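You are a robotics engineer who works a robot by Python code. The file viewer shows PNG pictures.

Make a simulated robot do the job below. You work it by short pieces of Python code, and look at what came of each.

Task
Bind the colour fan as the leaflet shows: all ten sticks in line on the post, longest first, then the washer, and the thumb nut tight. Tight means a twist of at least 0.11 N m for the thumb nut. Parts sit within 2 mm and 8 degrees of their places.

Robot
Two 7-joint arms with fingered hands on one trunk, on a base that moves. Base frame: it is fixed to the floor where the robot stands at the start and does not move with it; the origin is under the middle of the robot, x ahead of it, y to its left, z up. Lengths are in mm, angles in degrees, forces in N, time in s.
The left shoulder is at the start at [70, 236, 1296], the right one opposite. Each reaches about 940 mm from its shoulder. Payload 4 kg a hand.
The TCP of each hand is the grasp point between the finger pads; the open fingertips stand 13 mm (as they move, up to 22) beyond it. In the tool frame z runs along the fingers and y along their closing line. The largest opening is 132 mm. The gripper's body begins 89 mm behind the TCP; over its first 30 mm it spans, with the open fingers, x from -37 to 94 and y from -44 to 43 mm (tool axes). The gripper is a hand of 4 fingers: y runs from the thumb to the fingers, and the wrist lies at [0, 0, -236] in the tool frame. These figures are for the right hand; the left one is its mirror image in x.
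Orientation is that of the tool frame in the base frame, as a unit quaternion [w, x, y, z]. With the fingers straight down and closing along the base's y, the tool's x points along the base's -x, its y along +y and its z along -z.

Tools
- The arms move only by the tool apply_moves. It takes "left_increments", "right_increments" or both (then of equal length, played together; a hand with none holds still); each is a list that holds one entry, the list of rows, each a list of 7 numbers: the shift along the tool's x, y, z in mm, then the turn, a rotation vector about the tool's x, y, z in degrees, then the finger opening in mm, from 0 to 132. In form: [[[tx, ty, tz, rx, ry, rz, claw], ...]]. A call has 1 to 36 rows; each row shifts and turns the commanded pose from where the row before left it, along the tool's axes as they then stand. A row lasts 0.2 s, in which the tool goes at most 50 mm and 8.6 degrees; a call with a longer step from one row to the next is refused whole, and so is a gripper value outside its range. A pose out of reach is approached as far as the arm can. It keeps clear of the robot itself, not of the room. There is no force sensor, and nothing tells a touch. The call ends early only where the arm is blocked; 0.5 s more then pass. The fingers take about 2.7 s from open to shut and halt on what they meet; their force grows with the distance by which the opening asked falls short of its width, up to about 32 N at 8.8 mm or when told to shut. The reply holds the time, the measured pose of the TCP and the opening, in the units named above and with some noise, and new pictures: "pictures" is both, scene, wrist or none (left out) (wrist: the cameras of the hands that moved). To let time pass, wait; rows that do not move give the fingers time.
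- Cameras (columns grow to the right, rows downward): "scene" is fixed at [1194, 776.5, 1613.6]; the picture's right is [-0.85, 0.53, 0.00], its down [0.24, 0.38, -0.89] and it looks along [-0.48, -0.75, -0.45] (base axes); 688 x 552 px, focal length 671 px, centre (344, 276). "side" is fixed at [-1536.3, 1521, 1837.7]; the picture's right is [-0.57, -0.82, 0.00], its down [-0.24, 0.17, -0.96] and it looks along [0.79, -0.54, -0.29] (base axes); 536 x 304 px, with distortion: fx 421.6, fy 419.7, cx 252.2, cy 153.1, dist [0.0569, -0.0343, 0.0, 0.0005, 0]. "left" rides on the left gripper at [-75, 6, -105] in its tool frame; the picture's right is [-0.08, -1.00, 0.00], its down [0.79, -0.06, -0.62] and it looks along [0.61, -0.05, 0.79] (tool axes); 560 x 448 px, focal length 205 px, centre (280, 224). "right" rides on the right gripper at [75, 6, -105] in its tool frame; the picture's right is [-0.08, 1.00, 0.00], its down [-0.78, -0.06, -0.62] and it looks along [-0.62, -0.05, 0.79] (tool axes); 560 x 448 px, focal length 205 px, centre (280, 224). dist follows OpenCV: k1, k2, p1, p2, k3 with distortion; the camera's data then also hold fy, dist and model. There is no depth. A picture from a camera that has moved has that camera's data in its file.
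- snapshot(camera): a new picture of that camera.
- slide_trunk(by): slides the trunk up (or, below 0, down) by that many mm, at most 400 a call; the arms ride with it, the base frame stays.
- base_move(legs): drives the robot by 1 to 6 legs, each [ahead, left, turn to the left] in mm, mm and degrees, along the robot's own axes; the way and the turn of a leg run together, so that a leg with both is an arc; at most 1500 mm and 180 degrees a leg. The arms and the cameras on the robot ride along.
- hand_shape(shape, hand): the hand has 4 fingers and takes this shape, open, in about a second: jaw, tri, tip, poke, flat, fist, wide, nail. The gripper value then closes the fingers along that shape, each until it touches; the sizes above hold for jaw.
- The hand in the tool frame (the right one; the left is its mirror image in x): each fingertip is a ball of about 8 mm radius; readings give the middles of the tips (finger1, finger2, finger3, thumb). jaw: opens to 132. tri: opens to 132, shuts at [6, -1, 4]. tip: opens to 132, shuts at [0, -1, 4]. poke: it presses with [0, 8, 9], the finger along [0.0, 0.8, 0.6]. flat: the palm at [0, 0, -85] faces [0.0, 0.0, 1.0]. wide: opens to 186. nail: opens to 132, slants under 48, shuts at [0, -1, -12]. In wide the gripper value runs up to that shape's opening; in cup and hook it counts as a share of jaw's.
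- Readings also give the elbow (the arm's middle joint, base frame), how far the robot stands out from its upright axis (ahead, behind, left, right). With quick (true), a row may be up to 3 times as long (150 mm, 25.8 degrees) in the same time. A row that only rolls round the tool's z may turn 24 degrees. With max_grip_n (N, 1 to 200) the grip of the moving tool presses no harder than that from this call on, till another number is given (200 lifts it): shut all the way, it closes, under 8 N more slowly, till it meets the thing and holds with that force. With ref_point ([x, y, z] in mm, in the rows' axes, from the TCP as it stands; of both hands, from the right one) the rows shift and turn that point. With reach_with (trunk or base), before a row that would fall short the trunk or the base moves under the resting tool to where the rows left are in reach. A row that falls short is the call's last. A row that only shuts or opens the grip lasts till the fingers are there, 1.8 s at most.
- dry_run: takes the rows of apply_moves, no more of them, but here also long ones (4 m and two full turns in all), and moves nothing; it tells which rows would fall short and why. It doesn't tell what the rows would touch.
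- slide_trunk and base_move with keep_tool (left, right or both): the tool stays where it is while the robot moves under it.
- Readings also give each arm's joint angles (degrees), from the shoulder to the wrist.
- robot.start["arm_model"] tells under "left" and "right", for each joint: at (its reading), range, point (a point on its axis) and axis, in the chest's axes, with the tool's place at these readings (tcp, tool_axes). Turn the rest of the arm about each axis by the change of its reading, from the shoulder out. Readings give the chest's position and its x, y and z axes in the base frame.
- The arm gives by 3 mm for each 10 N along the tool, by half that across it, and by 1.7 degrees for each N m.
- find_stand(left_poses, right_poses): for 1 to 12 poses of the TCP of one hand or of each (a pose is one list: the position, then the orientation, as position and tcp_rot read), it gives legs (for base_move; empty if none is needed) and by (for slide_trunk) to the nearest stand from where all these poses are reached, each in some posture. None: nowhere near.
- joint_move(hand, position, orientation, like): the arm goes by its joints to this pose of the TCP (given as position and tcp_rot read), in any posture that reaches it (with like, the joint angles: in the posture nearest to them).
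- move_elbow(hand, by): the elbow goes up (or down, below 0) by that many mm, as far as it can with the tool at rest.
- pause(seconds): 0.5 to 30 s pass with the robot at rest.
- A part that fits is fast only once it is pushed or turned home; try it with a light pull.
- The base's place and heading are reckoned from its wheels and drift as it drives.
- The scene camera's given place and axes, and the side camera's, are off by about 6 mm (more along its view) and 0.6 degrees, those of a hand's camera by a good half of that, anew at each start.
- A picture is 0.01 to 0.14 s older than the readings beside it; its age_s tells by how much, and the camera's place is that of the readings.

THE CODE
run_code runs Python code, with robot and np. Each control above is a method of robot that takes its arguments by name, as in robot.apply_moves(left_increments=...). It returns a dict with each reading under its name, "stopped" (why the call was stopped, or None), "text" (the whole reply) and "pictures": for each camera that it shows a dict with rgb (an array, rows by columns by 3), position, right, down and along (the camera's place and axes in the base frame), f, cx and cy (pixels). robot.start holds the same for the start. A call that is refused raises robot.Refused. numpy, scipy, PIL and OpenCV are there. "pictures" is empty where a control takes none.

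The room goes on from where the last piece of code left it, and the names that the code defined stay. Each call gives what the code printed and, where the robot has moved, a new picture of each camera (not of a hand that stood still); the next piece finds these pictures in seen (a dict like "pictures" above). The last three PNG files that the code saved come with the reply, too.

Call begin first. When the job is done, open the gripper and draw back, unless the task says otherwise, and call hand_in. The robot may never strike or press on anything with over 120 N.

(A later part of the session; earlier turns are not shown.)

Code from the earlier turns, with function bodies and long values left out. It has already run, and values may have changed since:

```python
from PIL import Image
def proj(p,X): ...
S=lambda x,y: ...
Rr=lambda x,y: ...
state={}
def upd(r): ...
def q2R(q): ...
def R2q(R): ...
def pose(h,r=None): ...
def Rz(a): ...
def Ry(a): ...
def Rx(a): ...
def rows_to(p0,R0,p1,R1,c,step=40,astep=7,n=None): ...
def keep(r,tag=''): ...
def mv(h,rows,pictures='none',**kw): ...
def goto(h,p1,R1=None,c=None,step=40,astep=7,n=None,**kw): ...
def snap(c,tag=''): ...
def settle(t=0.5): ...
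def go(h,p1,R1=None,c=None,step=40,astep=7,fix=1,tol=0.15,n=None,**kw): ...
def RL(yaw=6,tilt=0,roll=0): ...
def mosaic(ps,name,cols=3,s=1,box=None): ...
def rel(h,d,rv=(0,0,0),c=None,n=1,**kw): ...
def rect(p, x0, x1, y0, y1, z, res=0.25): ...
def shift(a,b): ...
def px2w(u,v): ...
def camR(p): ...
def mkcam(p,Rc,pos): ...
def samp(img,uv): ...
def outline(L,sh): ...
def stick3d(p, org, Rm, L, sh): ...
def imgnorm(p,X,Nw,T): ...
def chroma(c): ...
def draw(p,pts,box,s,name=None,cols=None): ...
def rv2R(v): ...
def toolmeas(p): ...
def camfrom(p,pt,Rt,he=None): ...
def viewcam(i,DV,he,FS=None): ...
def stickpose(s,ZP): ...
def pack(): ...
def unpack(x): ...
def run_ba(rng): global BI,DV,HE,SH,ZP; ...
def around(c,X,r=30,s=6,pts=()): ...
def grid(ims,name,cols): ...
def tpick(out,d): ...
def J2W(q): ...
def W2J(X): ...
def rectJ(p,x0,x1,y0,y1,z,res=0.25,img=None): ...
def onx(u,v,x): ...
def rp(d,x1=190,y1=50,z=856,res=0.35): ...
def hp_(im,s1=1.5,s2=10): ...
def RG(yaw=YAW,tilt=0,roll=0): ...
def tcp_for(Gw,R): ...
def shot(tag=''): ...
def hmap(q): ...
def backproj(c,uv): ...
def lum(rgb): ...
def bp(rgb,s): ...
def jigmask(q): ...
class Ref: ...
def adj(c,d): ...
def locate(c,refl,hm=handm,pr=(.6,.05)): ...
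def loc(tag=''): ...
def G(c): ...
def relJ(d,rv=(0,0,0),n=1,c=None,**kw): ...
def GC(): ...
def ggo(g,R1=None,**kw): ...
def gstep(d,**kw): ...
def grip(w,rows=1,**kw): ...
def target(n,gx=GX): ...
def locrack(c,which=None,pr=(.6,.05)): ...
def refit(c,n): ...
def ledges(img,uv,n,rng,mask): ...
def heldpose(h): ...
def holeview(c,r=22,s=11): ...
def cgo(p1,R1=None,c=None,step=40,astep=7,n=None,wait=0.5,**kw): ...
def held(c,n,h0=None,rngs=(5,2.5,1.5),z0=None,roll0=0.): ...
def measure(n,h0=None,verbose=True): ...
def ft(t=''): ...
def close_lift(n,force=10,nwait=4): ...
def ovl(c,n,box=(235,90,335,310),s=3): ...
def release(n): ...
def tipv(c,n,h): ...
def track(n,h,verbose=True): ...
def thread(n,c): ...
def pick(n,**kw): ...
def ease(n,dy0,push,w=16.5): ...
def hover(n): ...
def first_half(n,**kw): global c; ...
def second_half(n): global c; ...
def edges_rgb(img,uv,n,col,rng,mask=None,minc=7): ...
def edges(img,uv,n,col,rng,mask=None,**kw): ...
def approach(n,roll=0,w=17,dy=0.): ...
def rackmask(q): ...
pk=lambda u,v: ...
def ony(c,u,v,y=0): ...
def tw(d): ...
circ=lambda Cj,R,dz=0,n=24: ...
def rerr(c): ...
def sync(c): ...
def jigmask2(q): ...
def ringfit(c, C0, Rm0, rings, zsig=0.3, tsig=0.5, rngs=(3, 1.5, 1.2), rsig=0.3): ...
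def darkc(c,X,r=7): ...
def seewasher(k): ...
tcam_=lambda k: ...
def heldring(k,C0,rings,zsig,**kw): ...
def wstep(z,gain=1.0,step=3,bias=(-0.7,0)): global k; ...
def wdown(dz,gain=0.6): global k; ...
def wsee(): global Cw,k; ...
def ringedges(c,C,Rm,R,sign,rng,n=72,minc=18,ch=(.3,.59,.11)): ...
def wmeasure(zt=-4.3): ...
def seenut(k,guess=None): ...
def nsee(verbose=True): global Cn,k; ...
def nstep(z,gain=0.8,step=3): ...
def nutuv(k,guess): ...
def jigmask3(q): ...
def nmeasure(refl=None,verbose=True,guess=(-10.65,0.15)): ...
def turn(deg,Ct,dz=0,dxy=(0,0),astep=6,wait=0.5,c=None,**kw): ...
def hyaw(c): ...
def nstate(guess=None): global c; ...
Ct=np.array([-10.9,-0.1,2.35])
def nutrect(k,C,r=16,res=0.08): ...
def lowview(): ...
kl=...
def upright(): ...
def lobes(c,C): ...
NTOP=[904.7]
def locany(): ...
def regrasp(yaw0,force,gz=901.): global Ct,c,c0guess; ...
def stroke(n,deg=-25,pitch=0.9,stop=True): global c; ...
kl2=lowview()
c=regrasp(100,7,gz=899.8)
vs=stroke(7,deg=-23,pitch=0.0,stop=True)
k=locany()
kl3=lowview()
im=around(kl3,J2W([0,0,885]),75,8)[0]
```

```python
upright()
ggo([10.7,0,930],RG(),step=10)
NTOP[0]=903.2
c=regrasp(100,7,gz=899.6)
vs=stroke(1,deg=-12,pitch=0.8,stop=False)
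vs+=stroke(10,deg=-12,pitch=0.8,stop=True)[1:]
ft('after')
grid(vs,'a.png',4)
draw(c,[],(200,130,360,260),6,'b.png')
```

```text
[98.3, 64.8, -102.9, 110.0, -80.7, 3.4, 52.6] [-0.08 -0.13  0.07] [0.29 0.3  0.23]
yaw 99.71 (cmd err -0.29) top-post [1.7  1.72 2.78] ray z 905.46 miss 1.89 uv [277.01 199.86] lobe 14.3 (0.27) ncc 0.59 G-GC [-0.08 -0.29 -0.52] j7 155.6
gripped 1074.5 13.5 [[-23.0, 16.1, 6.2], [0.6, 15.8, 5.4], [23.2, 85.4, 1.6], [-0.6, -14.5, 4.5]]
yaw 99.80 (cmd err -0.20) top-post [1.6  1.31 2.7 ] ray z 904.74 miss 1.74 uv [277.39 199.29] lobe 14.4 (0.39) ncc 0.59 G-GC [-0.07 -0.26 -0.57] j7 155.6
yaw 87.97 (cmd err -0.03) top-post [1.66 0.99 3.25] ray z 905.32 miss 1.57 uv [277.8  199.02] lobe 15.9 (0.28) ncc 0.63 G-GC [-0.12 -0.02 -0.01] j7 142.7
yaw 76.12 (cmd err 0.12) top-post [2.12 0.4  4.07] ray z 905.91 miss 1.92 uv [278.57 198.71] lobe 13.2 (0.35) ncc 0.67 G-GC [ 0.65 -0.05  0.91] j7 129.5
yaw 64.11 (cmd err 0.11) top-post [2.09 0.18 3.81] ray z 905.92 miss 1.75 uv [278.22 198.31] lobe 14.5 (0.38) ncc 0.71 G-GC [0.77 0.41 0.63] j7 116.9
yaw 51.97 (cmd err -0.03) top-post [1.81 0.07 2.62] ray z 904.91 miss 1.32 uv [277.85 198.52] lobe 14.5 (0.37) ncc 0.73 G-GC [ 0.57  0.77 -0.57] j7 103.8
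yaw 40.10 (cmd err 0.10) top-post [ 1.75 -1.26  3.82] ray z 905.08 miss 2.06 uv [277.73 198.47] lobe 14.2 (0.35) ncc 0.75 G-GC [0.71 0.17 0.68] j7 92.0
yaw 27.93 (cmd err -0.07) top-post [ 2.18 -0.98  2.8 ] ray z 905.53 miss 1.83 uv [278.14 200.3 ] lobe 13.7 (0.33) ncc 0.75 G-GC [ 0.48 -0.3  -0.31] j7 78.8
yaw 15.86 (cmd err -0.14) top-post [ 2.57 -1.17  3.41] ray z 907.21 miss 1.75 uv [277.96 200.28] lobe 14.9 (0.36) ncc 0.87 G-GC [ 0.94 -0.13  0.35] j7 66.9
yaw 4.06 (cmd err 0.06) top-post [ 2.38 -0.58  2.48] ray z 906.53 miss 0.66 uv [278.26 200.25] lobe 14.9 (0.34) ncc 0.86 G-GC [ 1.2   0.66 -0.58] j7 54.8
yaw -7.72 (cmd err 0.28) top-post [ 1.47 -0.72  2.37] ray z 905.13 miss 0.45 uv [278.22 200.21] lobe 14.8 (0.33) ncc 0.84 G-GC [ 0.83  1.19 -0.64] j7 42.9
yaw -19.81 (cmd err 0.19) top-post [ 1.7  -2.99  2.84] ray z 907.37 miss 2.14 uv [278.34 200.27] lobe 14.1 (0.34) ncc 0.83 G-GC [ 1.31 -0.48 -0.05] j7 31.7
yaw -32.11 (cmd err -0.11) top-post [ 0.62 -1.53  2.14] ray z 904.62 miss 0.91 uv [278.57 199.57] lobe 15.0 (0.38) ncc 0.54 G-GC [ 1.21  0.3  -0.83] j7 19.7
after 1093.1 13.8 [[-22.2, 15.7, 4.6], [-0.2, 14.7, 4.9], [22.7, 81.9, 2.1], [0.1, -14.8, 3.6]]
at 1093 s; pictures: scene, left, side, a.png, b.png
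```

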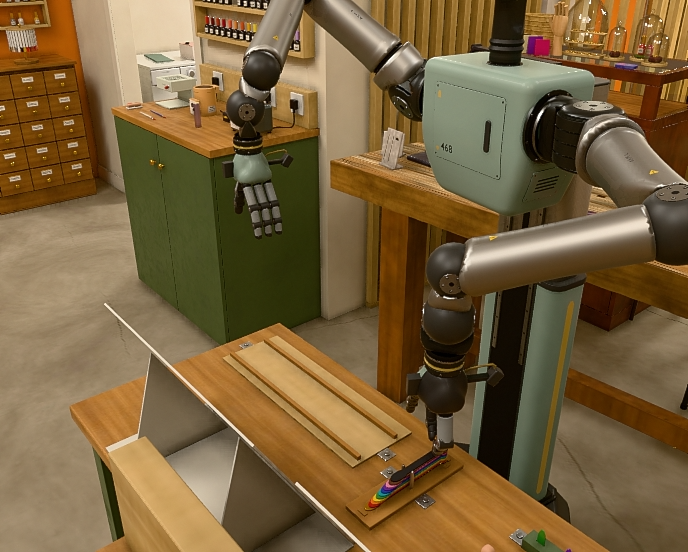

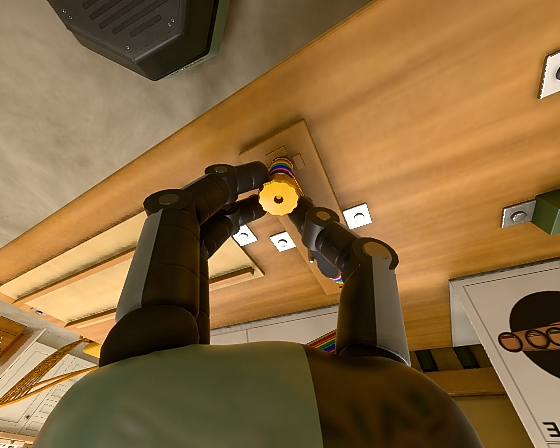

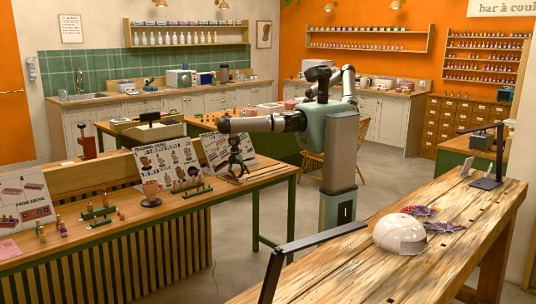

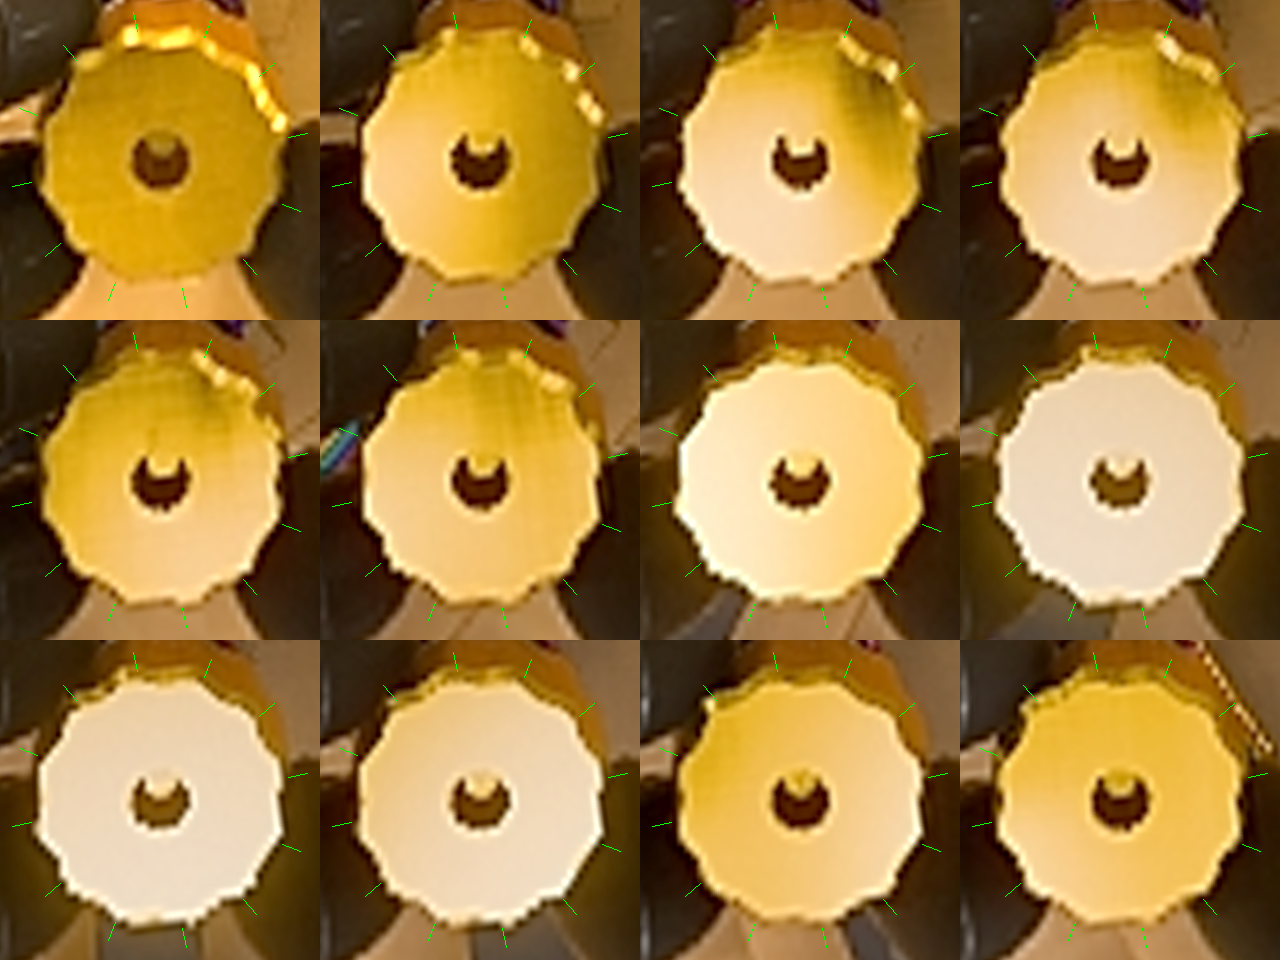

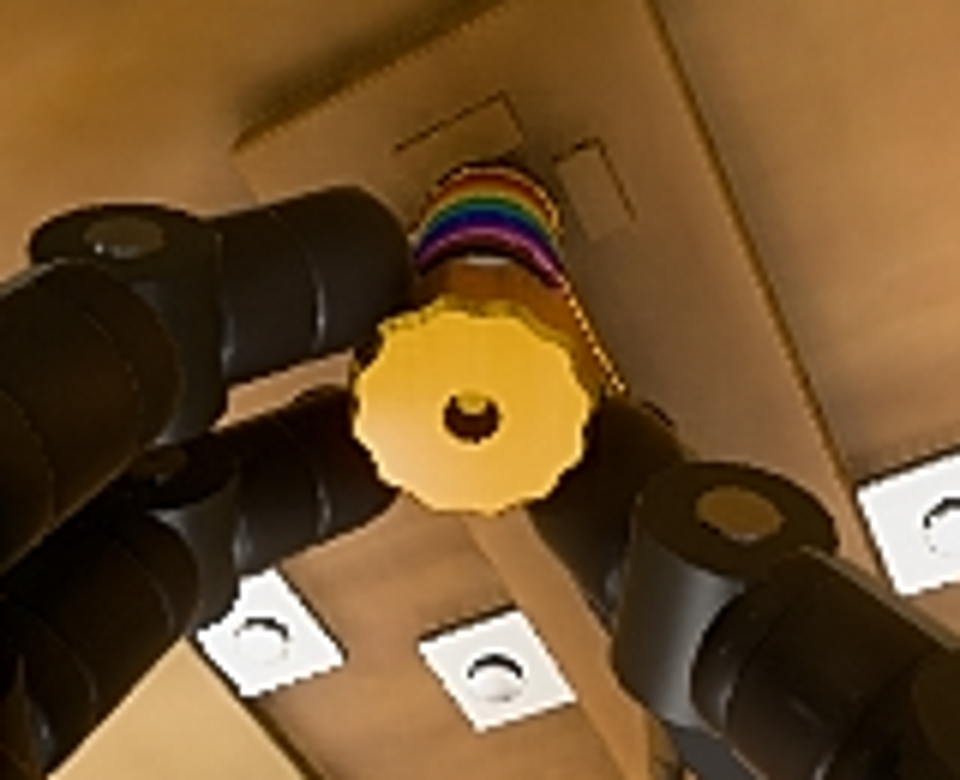

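```python
vs=stroke(7,deg=-12,pitch=0.8,stop=True)
ft('after')
grid(vs,'a.png',4)
draw(c,[],(200,130,360,260),6,'b.png')
```

```text
yaw -43.79 (cmd err 0.21) top-post [-0.2  -1.19  2.92] ray z 904.32 miss 0.98 uv [279.11 198.8 ] lobe 16.4 (0.36) ncc 0.60 G-GC [1.06 0.23 0.06] j7 8.9
yaw -55.62 (cmd err 0.38) top-post [-1.2   0.42  2.11] ray z 900.68 miss 0.77 uv [280.59 197.82] lobe 20.0 (0.29) ncc 0.61 G-GC [ 0.04  0.65 -0.7 ] j7 -2.4
slip? 3.6313330382251294
after 1096.3 12.3 [[-23.1, 13.8, 3.3], [-0.2, 12.6, 4.1], [23.0, 78.5, 3.4], [0.0, -12.7, 3.0]]
at 1096 s; pictures: scene, left, side, a.png, b.png
```

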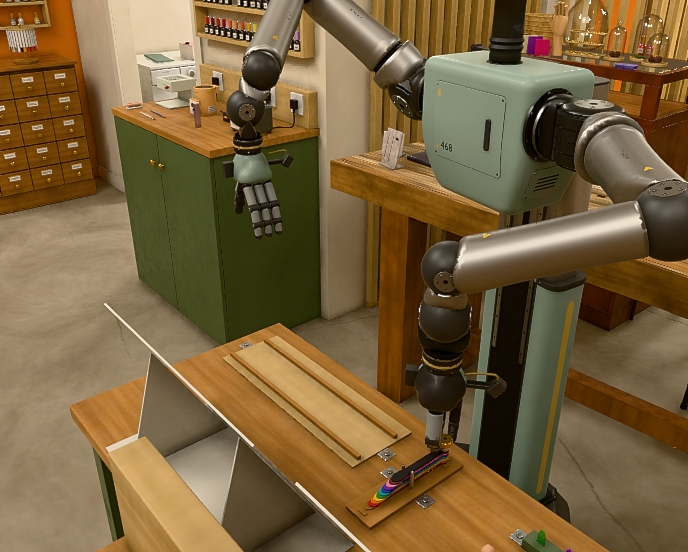

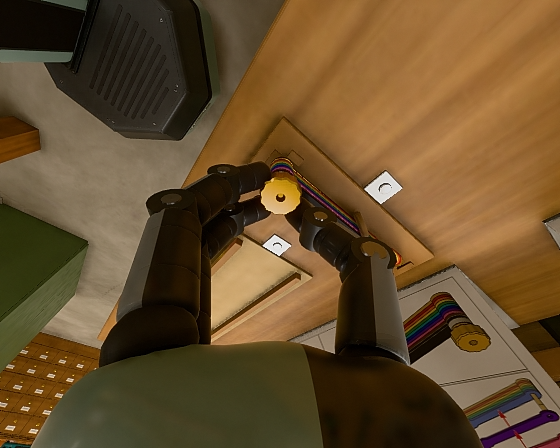

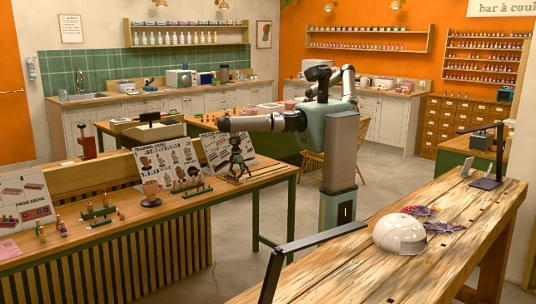

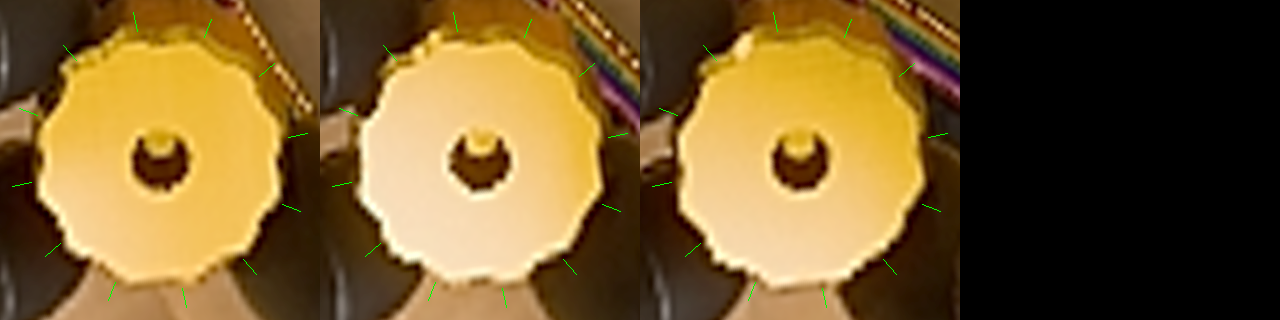

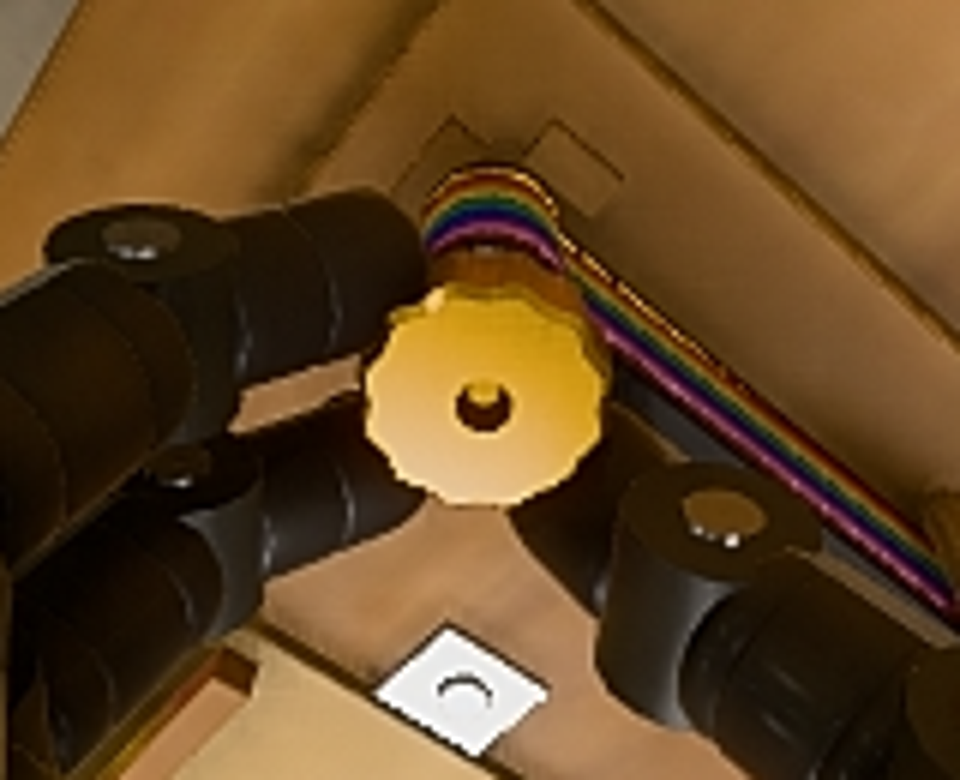

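```python
s=robot.snapshot(camera='scene')['pictures']['scene']
Image.fromarray(s['rgb'][420:540,335:475]).resize((1120,960),Image.LANCZOS).save('a.png')
draw(c,[],(240,100,460,300),5,'b.png')
```

```text
at 1096 s; pictures: a.png, b.png
```

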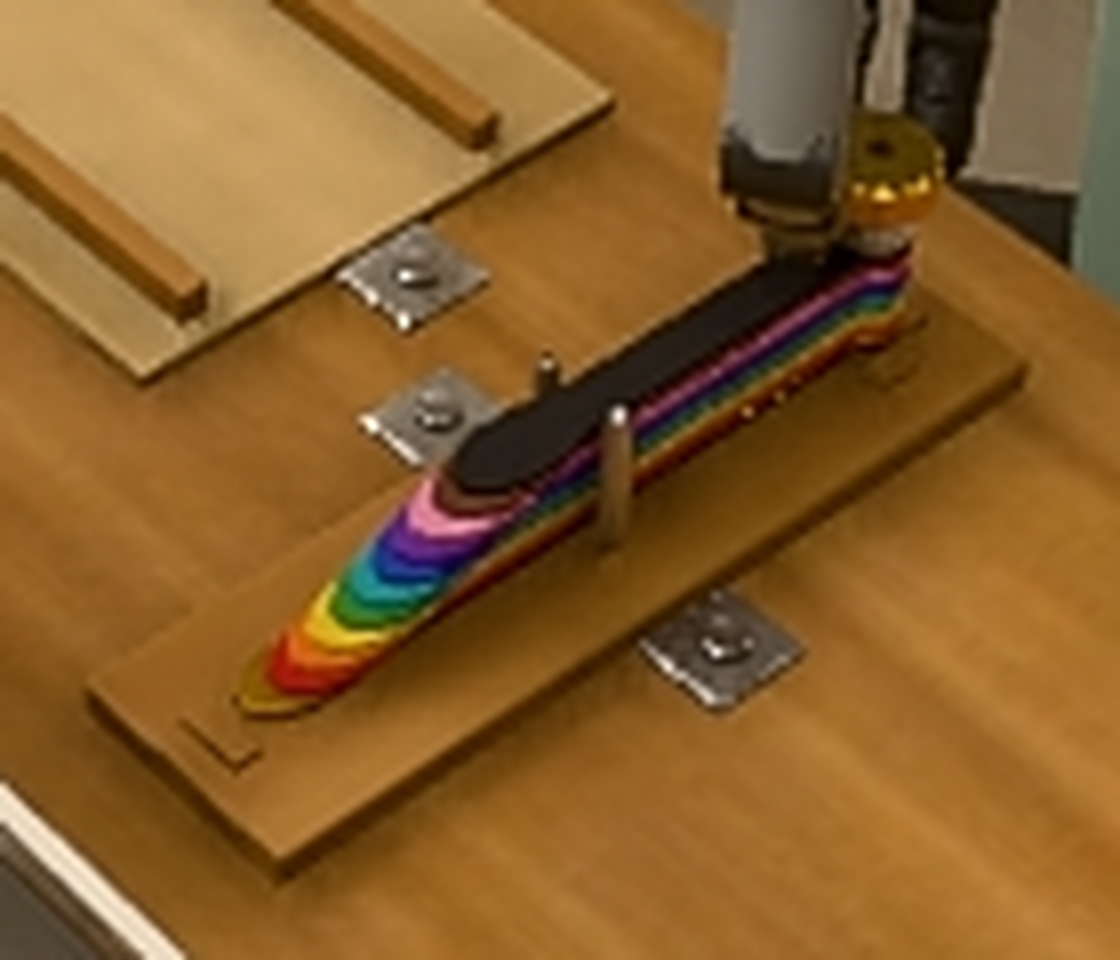

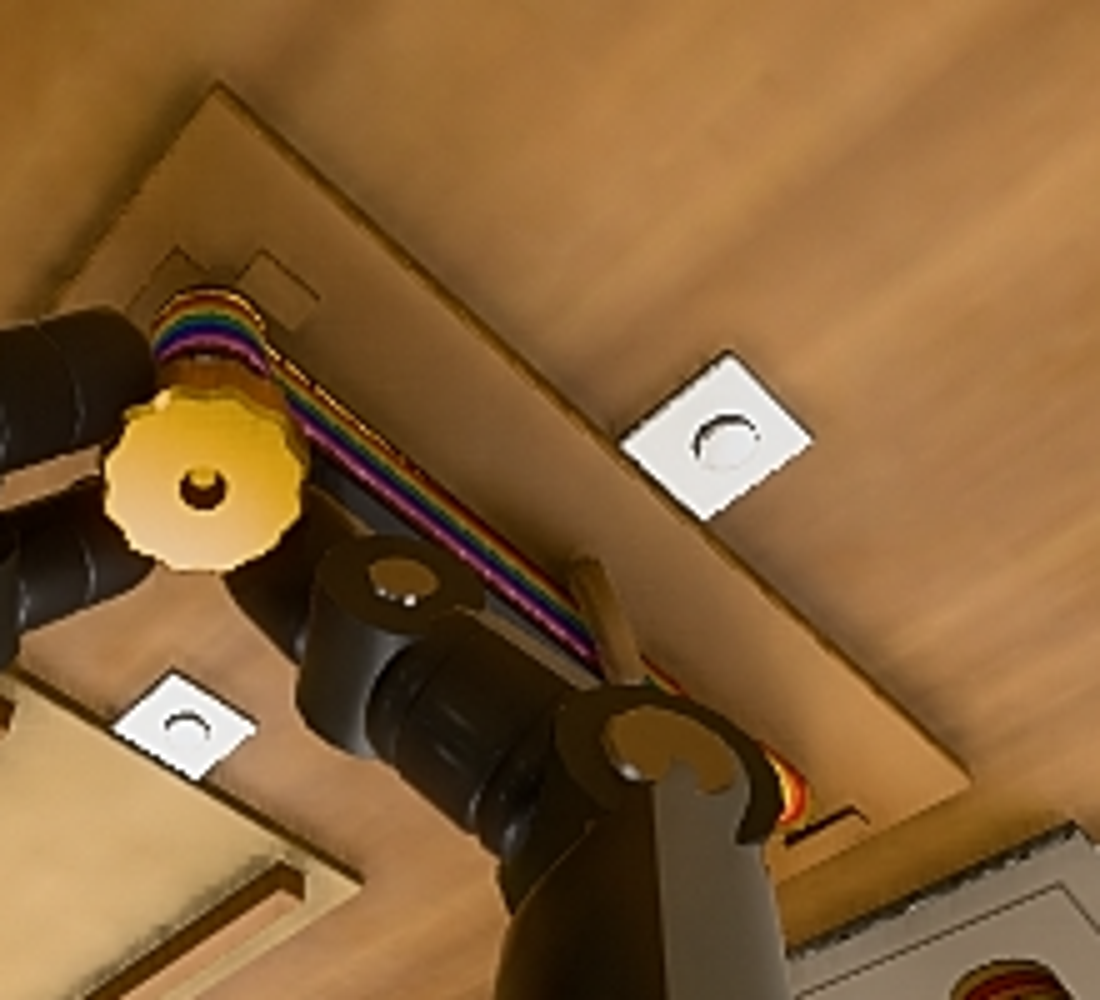

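```python
s_hold=s;c_hold=c
grip(24,2,max_grip_n=7);settle(0.6);grip(34,2);settle(0.5);ft('open')
c=nstate()
s2=robot.snapshot(camera='scene')['pictures']['scene']
Image.fromarray(np.hstack([x['rgb'][430:535,345:465] for x in (s_hold,s2)])).resize((1920,840),Image.LANCZOS).save('a.png')
draw(c,[],(240,100,460,300),5,'b.png')
```

```text
open 1101.5 34.0 [[-23.1, 23.7, 5.1], [0.1, 25.2, 4.3], [24.4, 101.4, -11.5], [-0.1, -25.8, 3.2]]
yaw -56.15 (cmd err -0.15) top-post [-1.56 -1.41  2.13] ray z 903.04 miss 2.06 uv [276.78 199.26] lobe 3.9 (0.35) ncc 0.60 G-GC [ 0.81  1.03 -0.85] j7 -2.9
at 1101 s; pictures: scene, left, side, a.png, b.png
```

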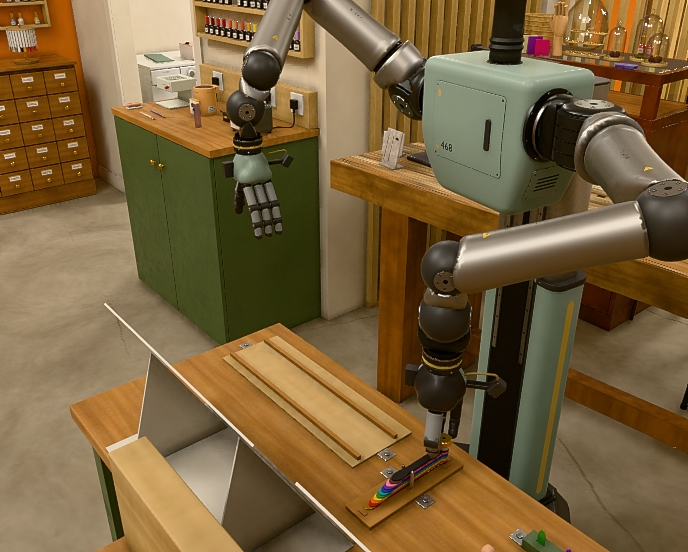

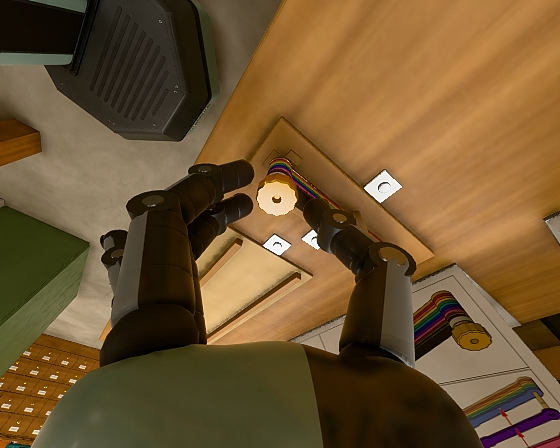

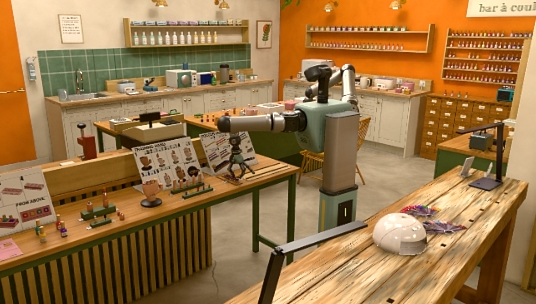

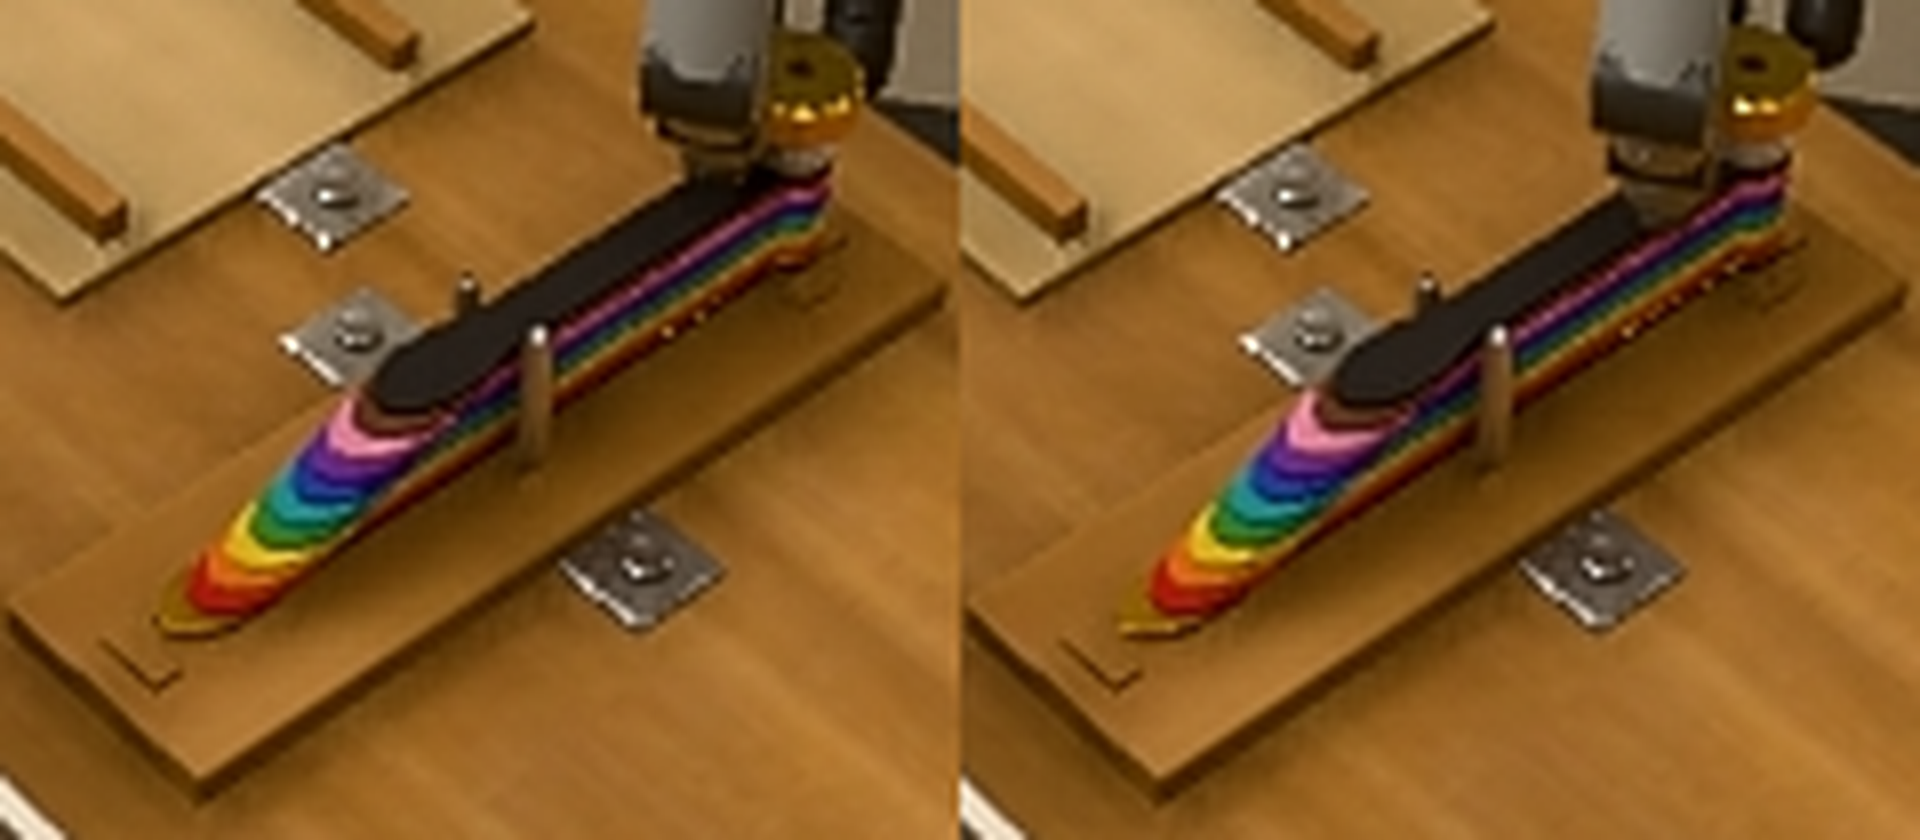

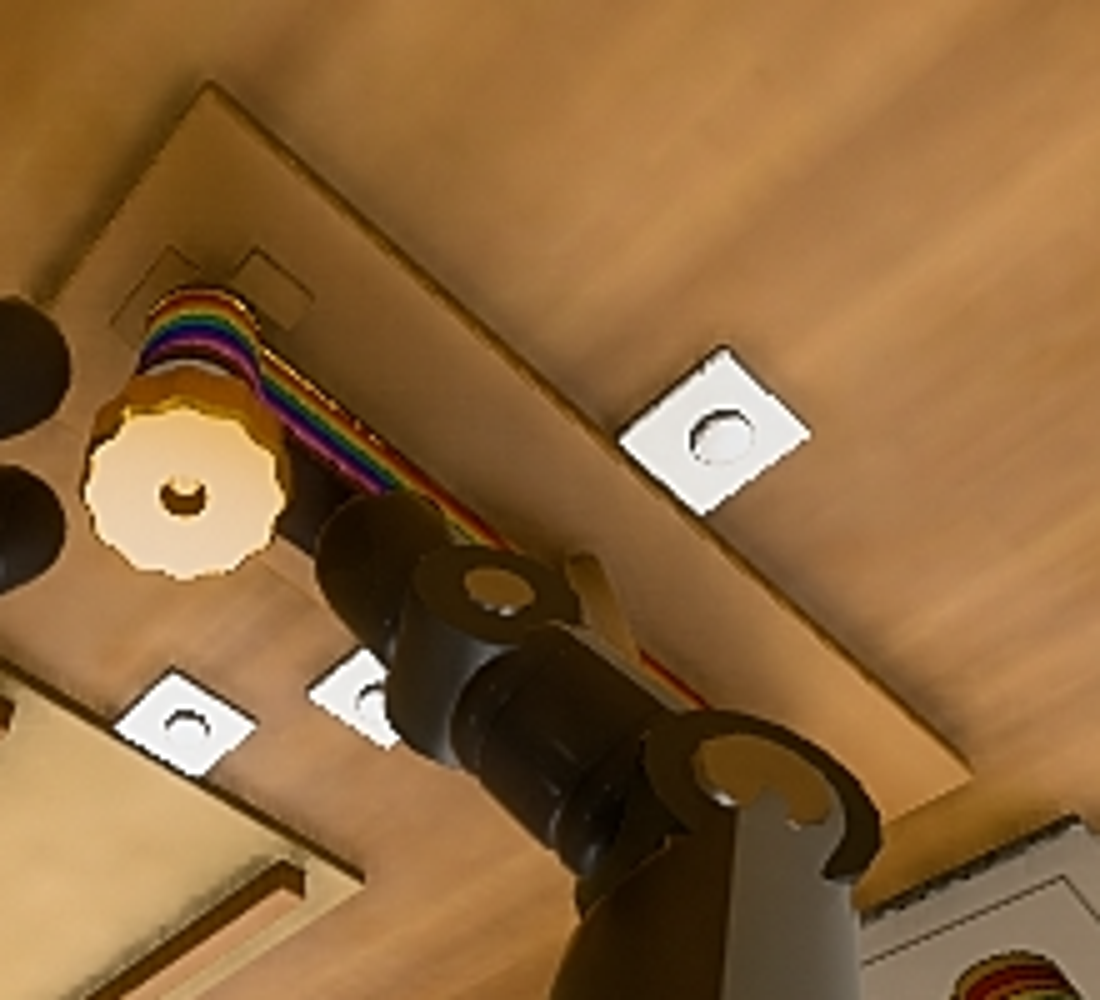

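```python
gstep([0,0,925-GC()[2]],step=5)
turn(56,Ct,astep=8)
k=locany();sync(k);print(state['left_joint angles'],G(k),hyaw(k))
ktop=k
kl4=lowview()
im=around(kl4,J2W([0,0,885]),75,8)[0]; Image.fromarray(im[::-1,::-1]).save('a.png')
Image.fromarray(np.hstack([kk['rgb'][0:200,220:380][::-1,::-1] for kk in (kl2,kl3,kl4)])).resize((1920,800),Image.LANCZOS).save('b.png')
draw(ktop,[],(200,110,380,310),5,'c.png')
```

```text
[86.4, 66.0, -99.3, 111.1, -75.9, -4.1, 51.9] [  9.28  -0.16 924.21] 0.04792973880928375
[-71.    -5.53 904.13] [56.0, 72.9, -122.0, 127.1, 63.2, -46.9, -35.5] [-0.28  0.08 -0.25]
at 1114 s; pictures: scene, left, side, a.png, b.png, c.png
```

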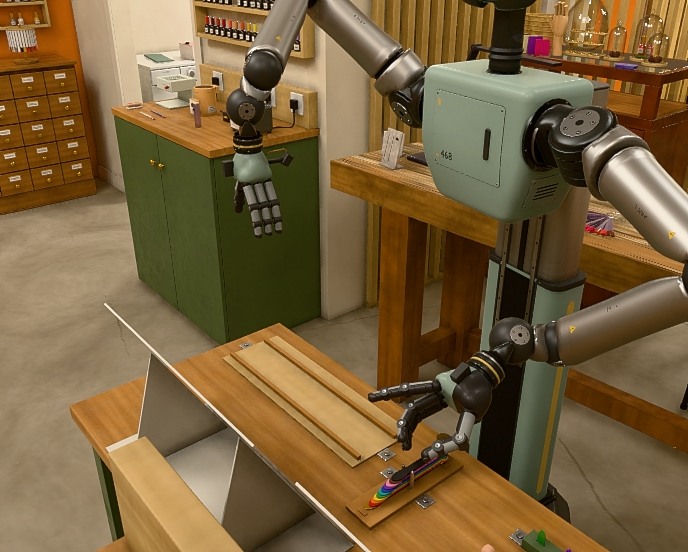

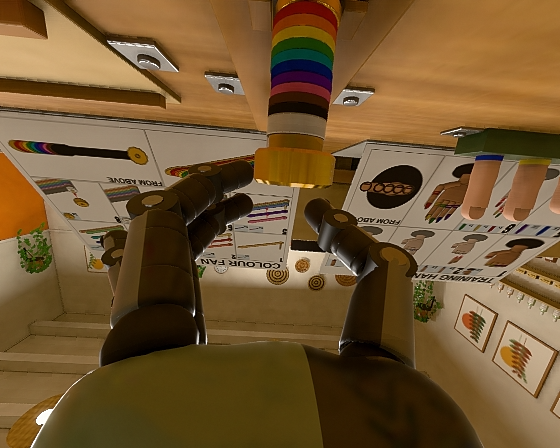

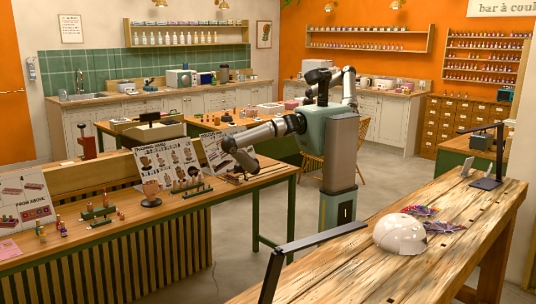

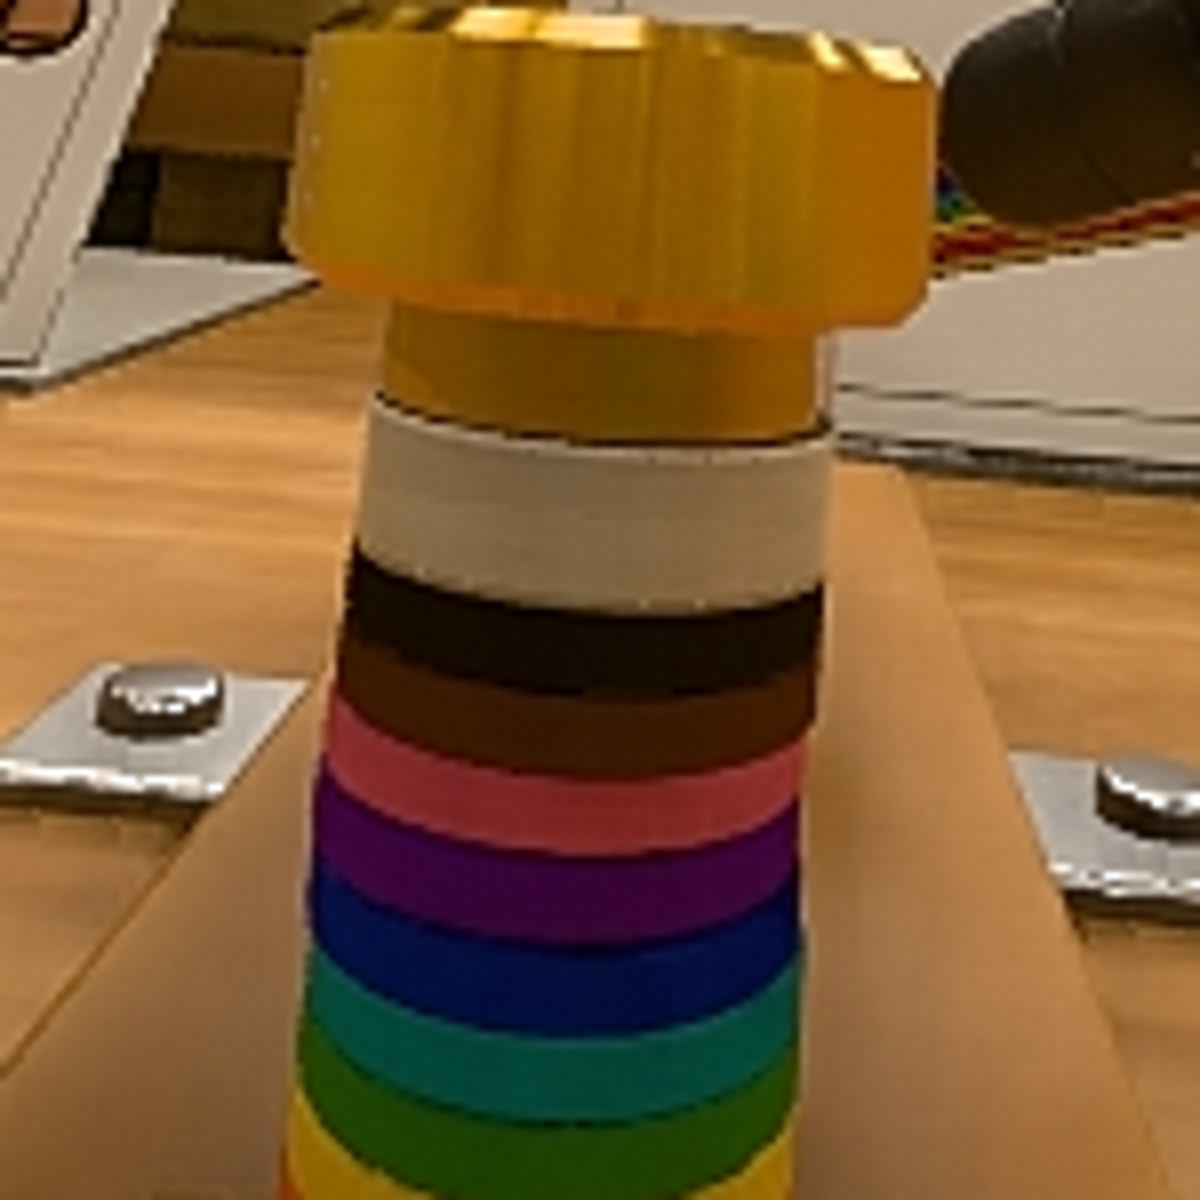

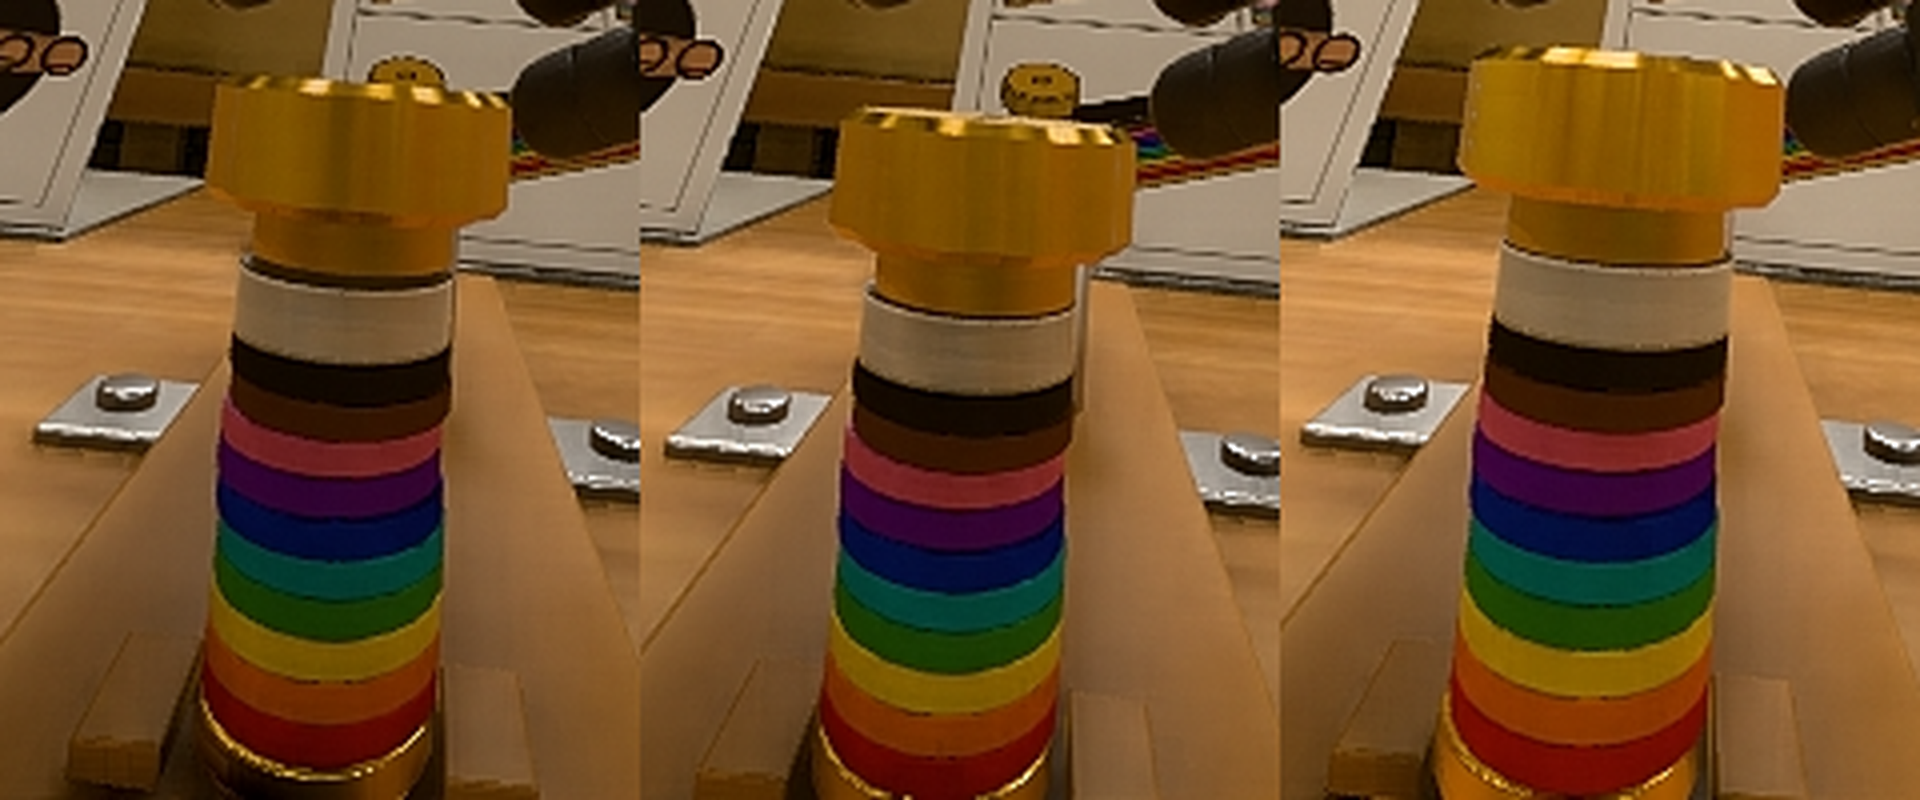

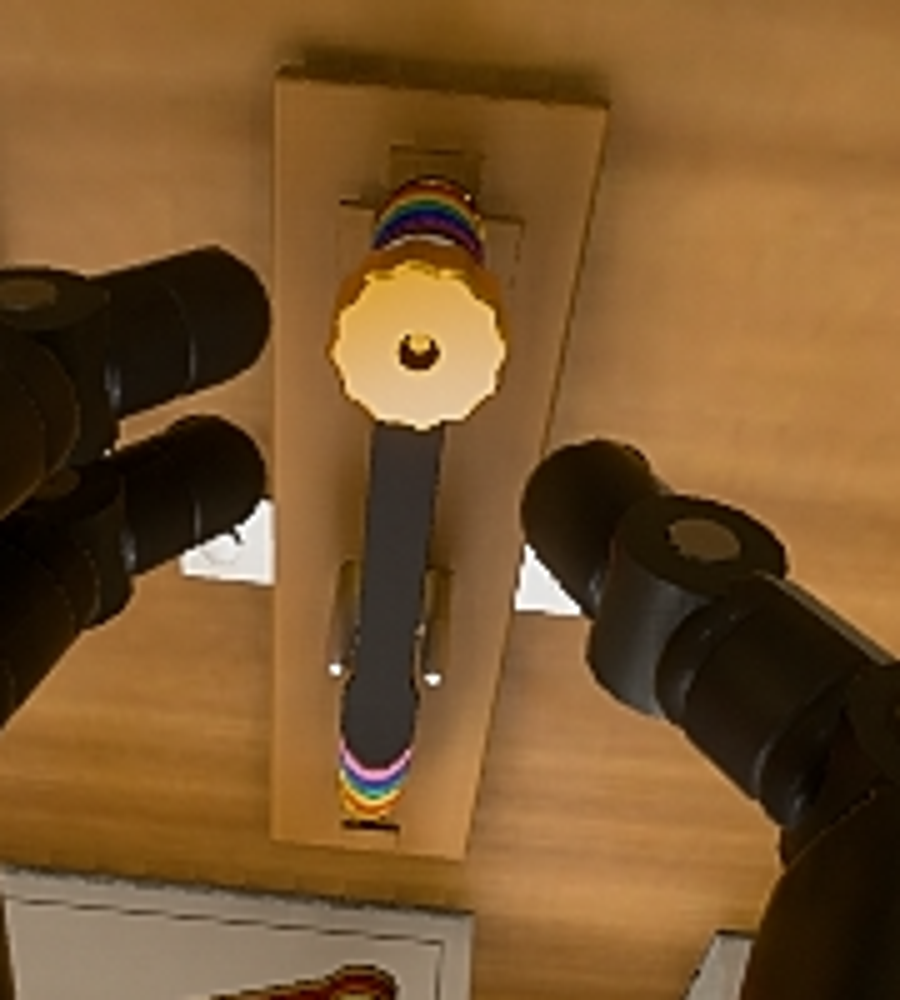

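```python
ggo([35,0,927],step=8);kh=shot();print(W2J(kh['position']))
Image.fromarray(kh['rgb'][0:200,200:400][::-1,::-1]).resize((1200,1200),Image.LANCZOS).save('a.png')
ggo([35,-25,927],step=8);kh2=shot();print(W2J(kh2['position']))
Image.fromarray(kh2['rgb'][0:200,220:460][::-1,::-1]).resize((1440,1200),Image.LANCZOS).save('b.png')
ggo([35,0,927],step=8)
```

```text
[-99.96  -5.6  904.77]
[-98.56 -30.08 905.45]
at 1119 s; pictures: scene, left, side, a.png, b.png
```

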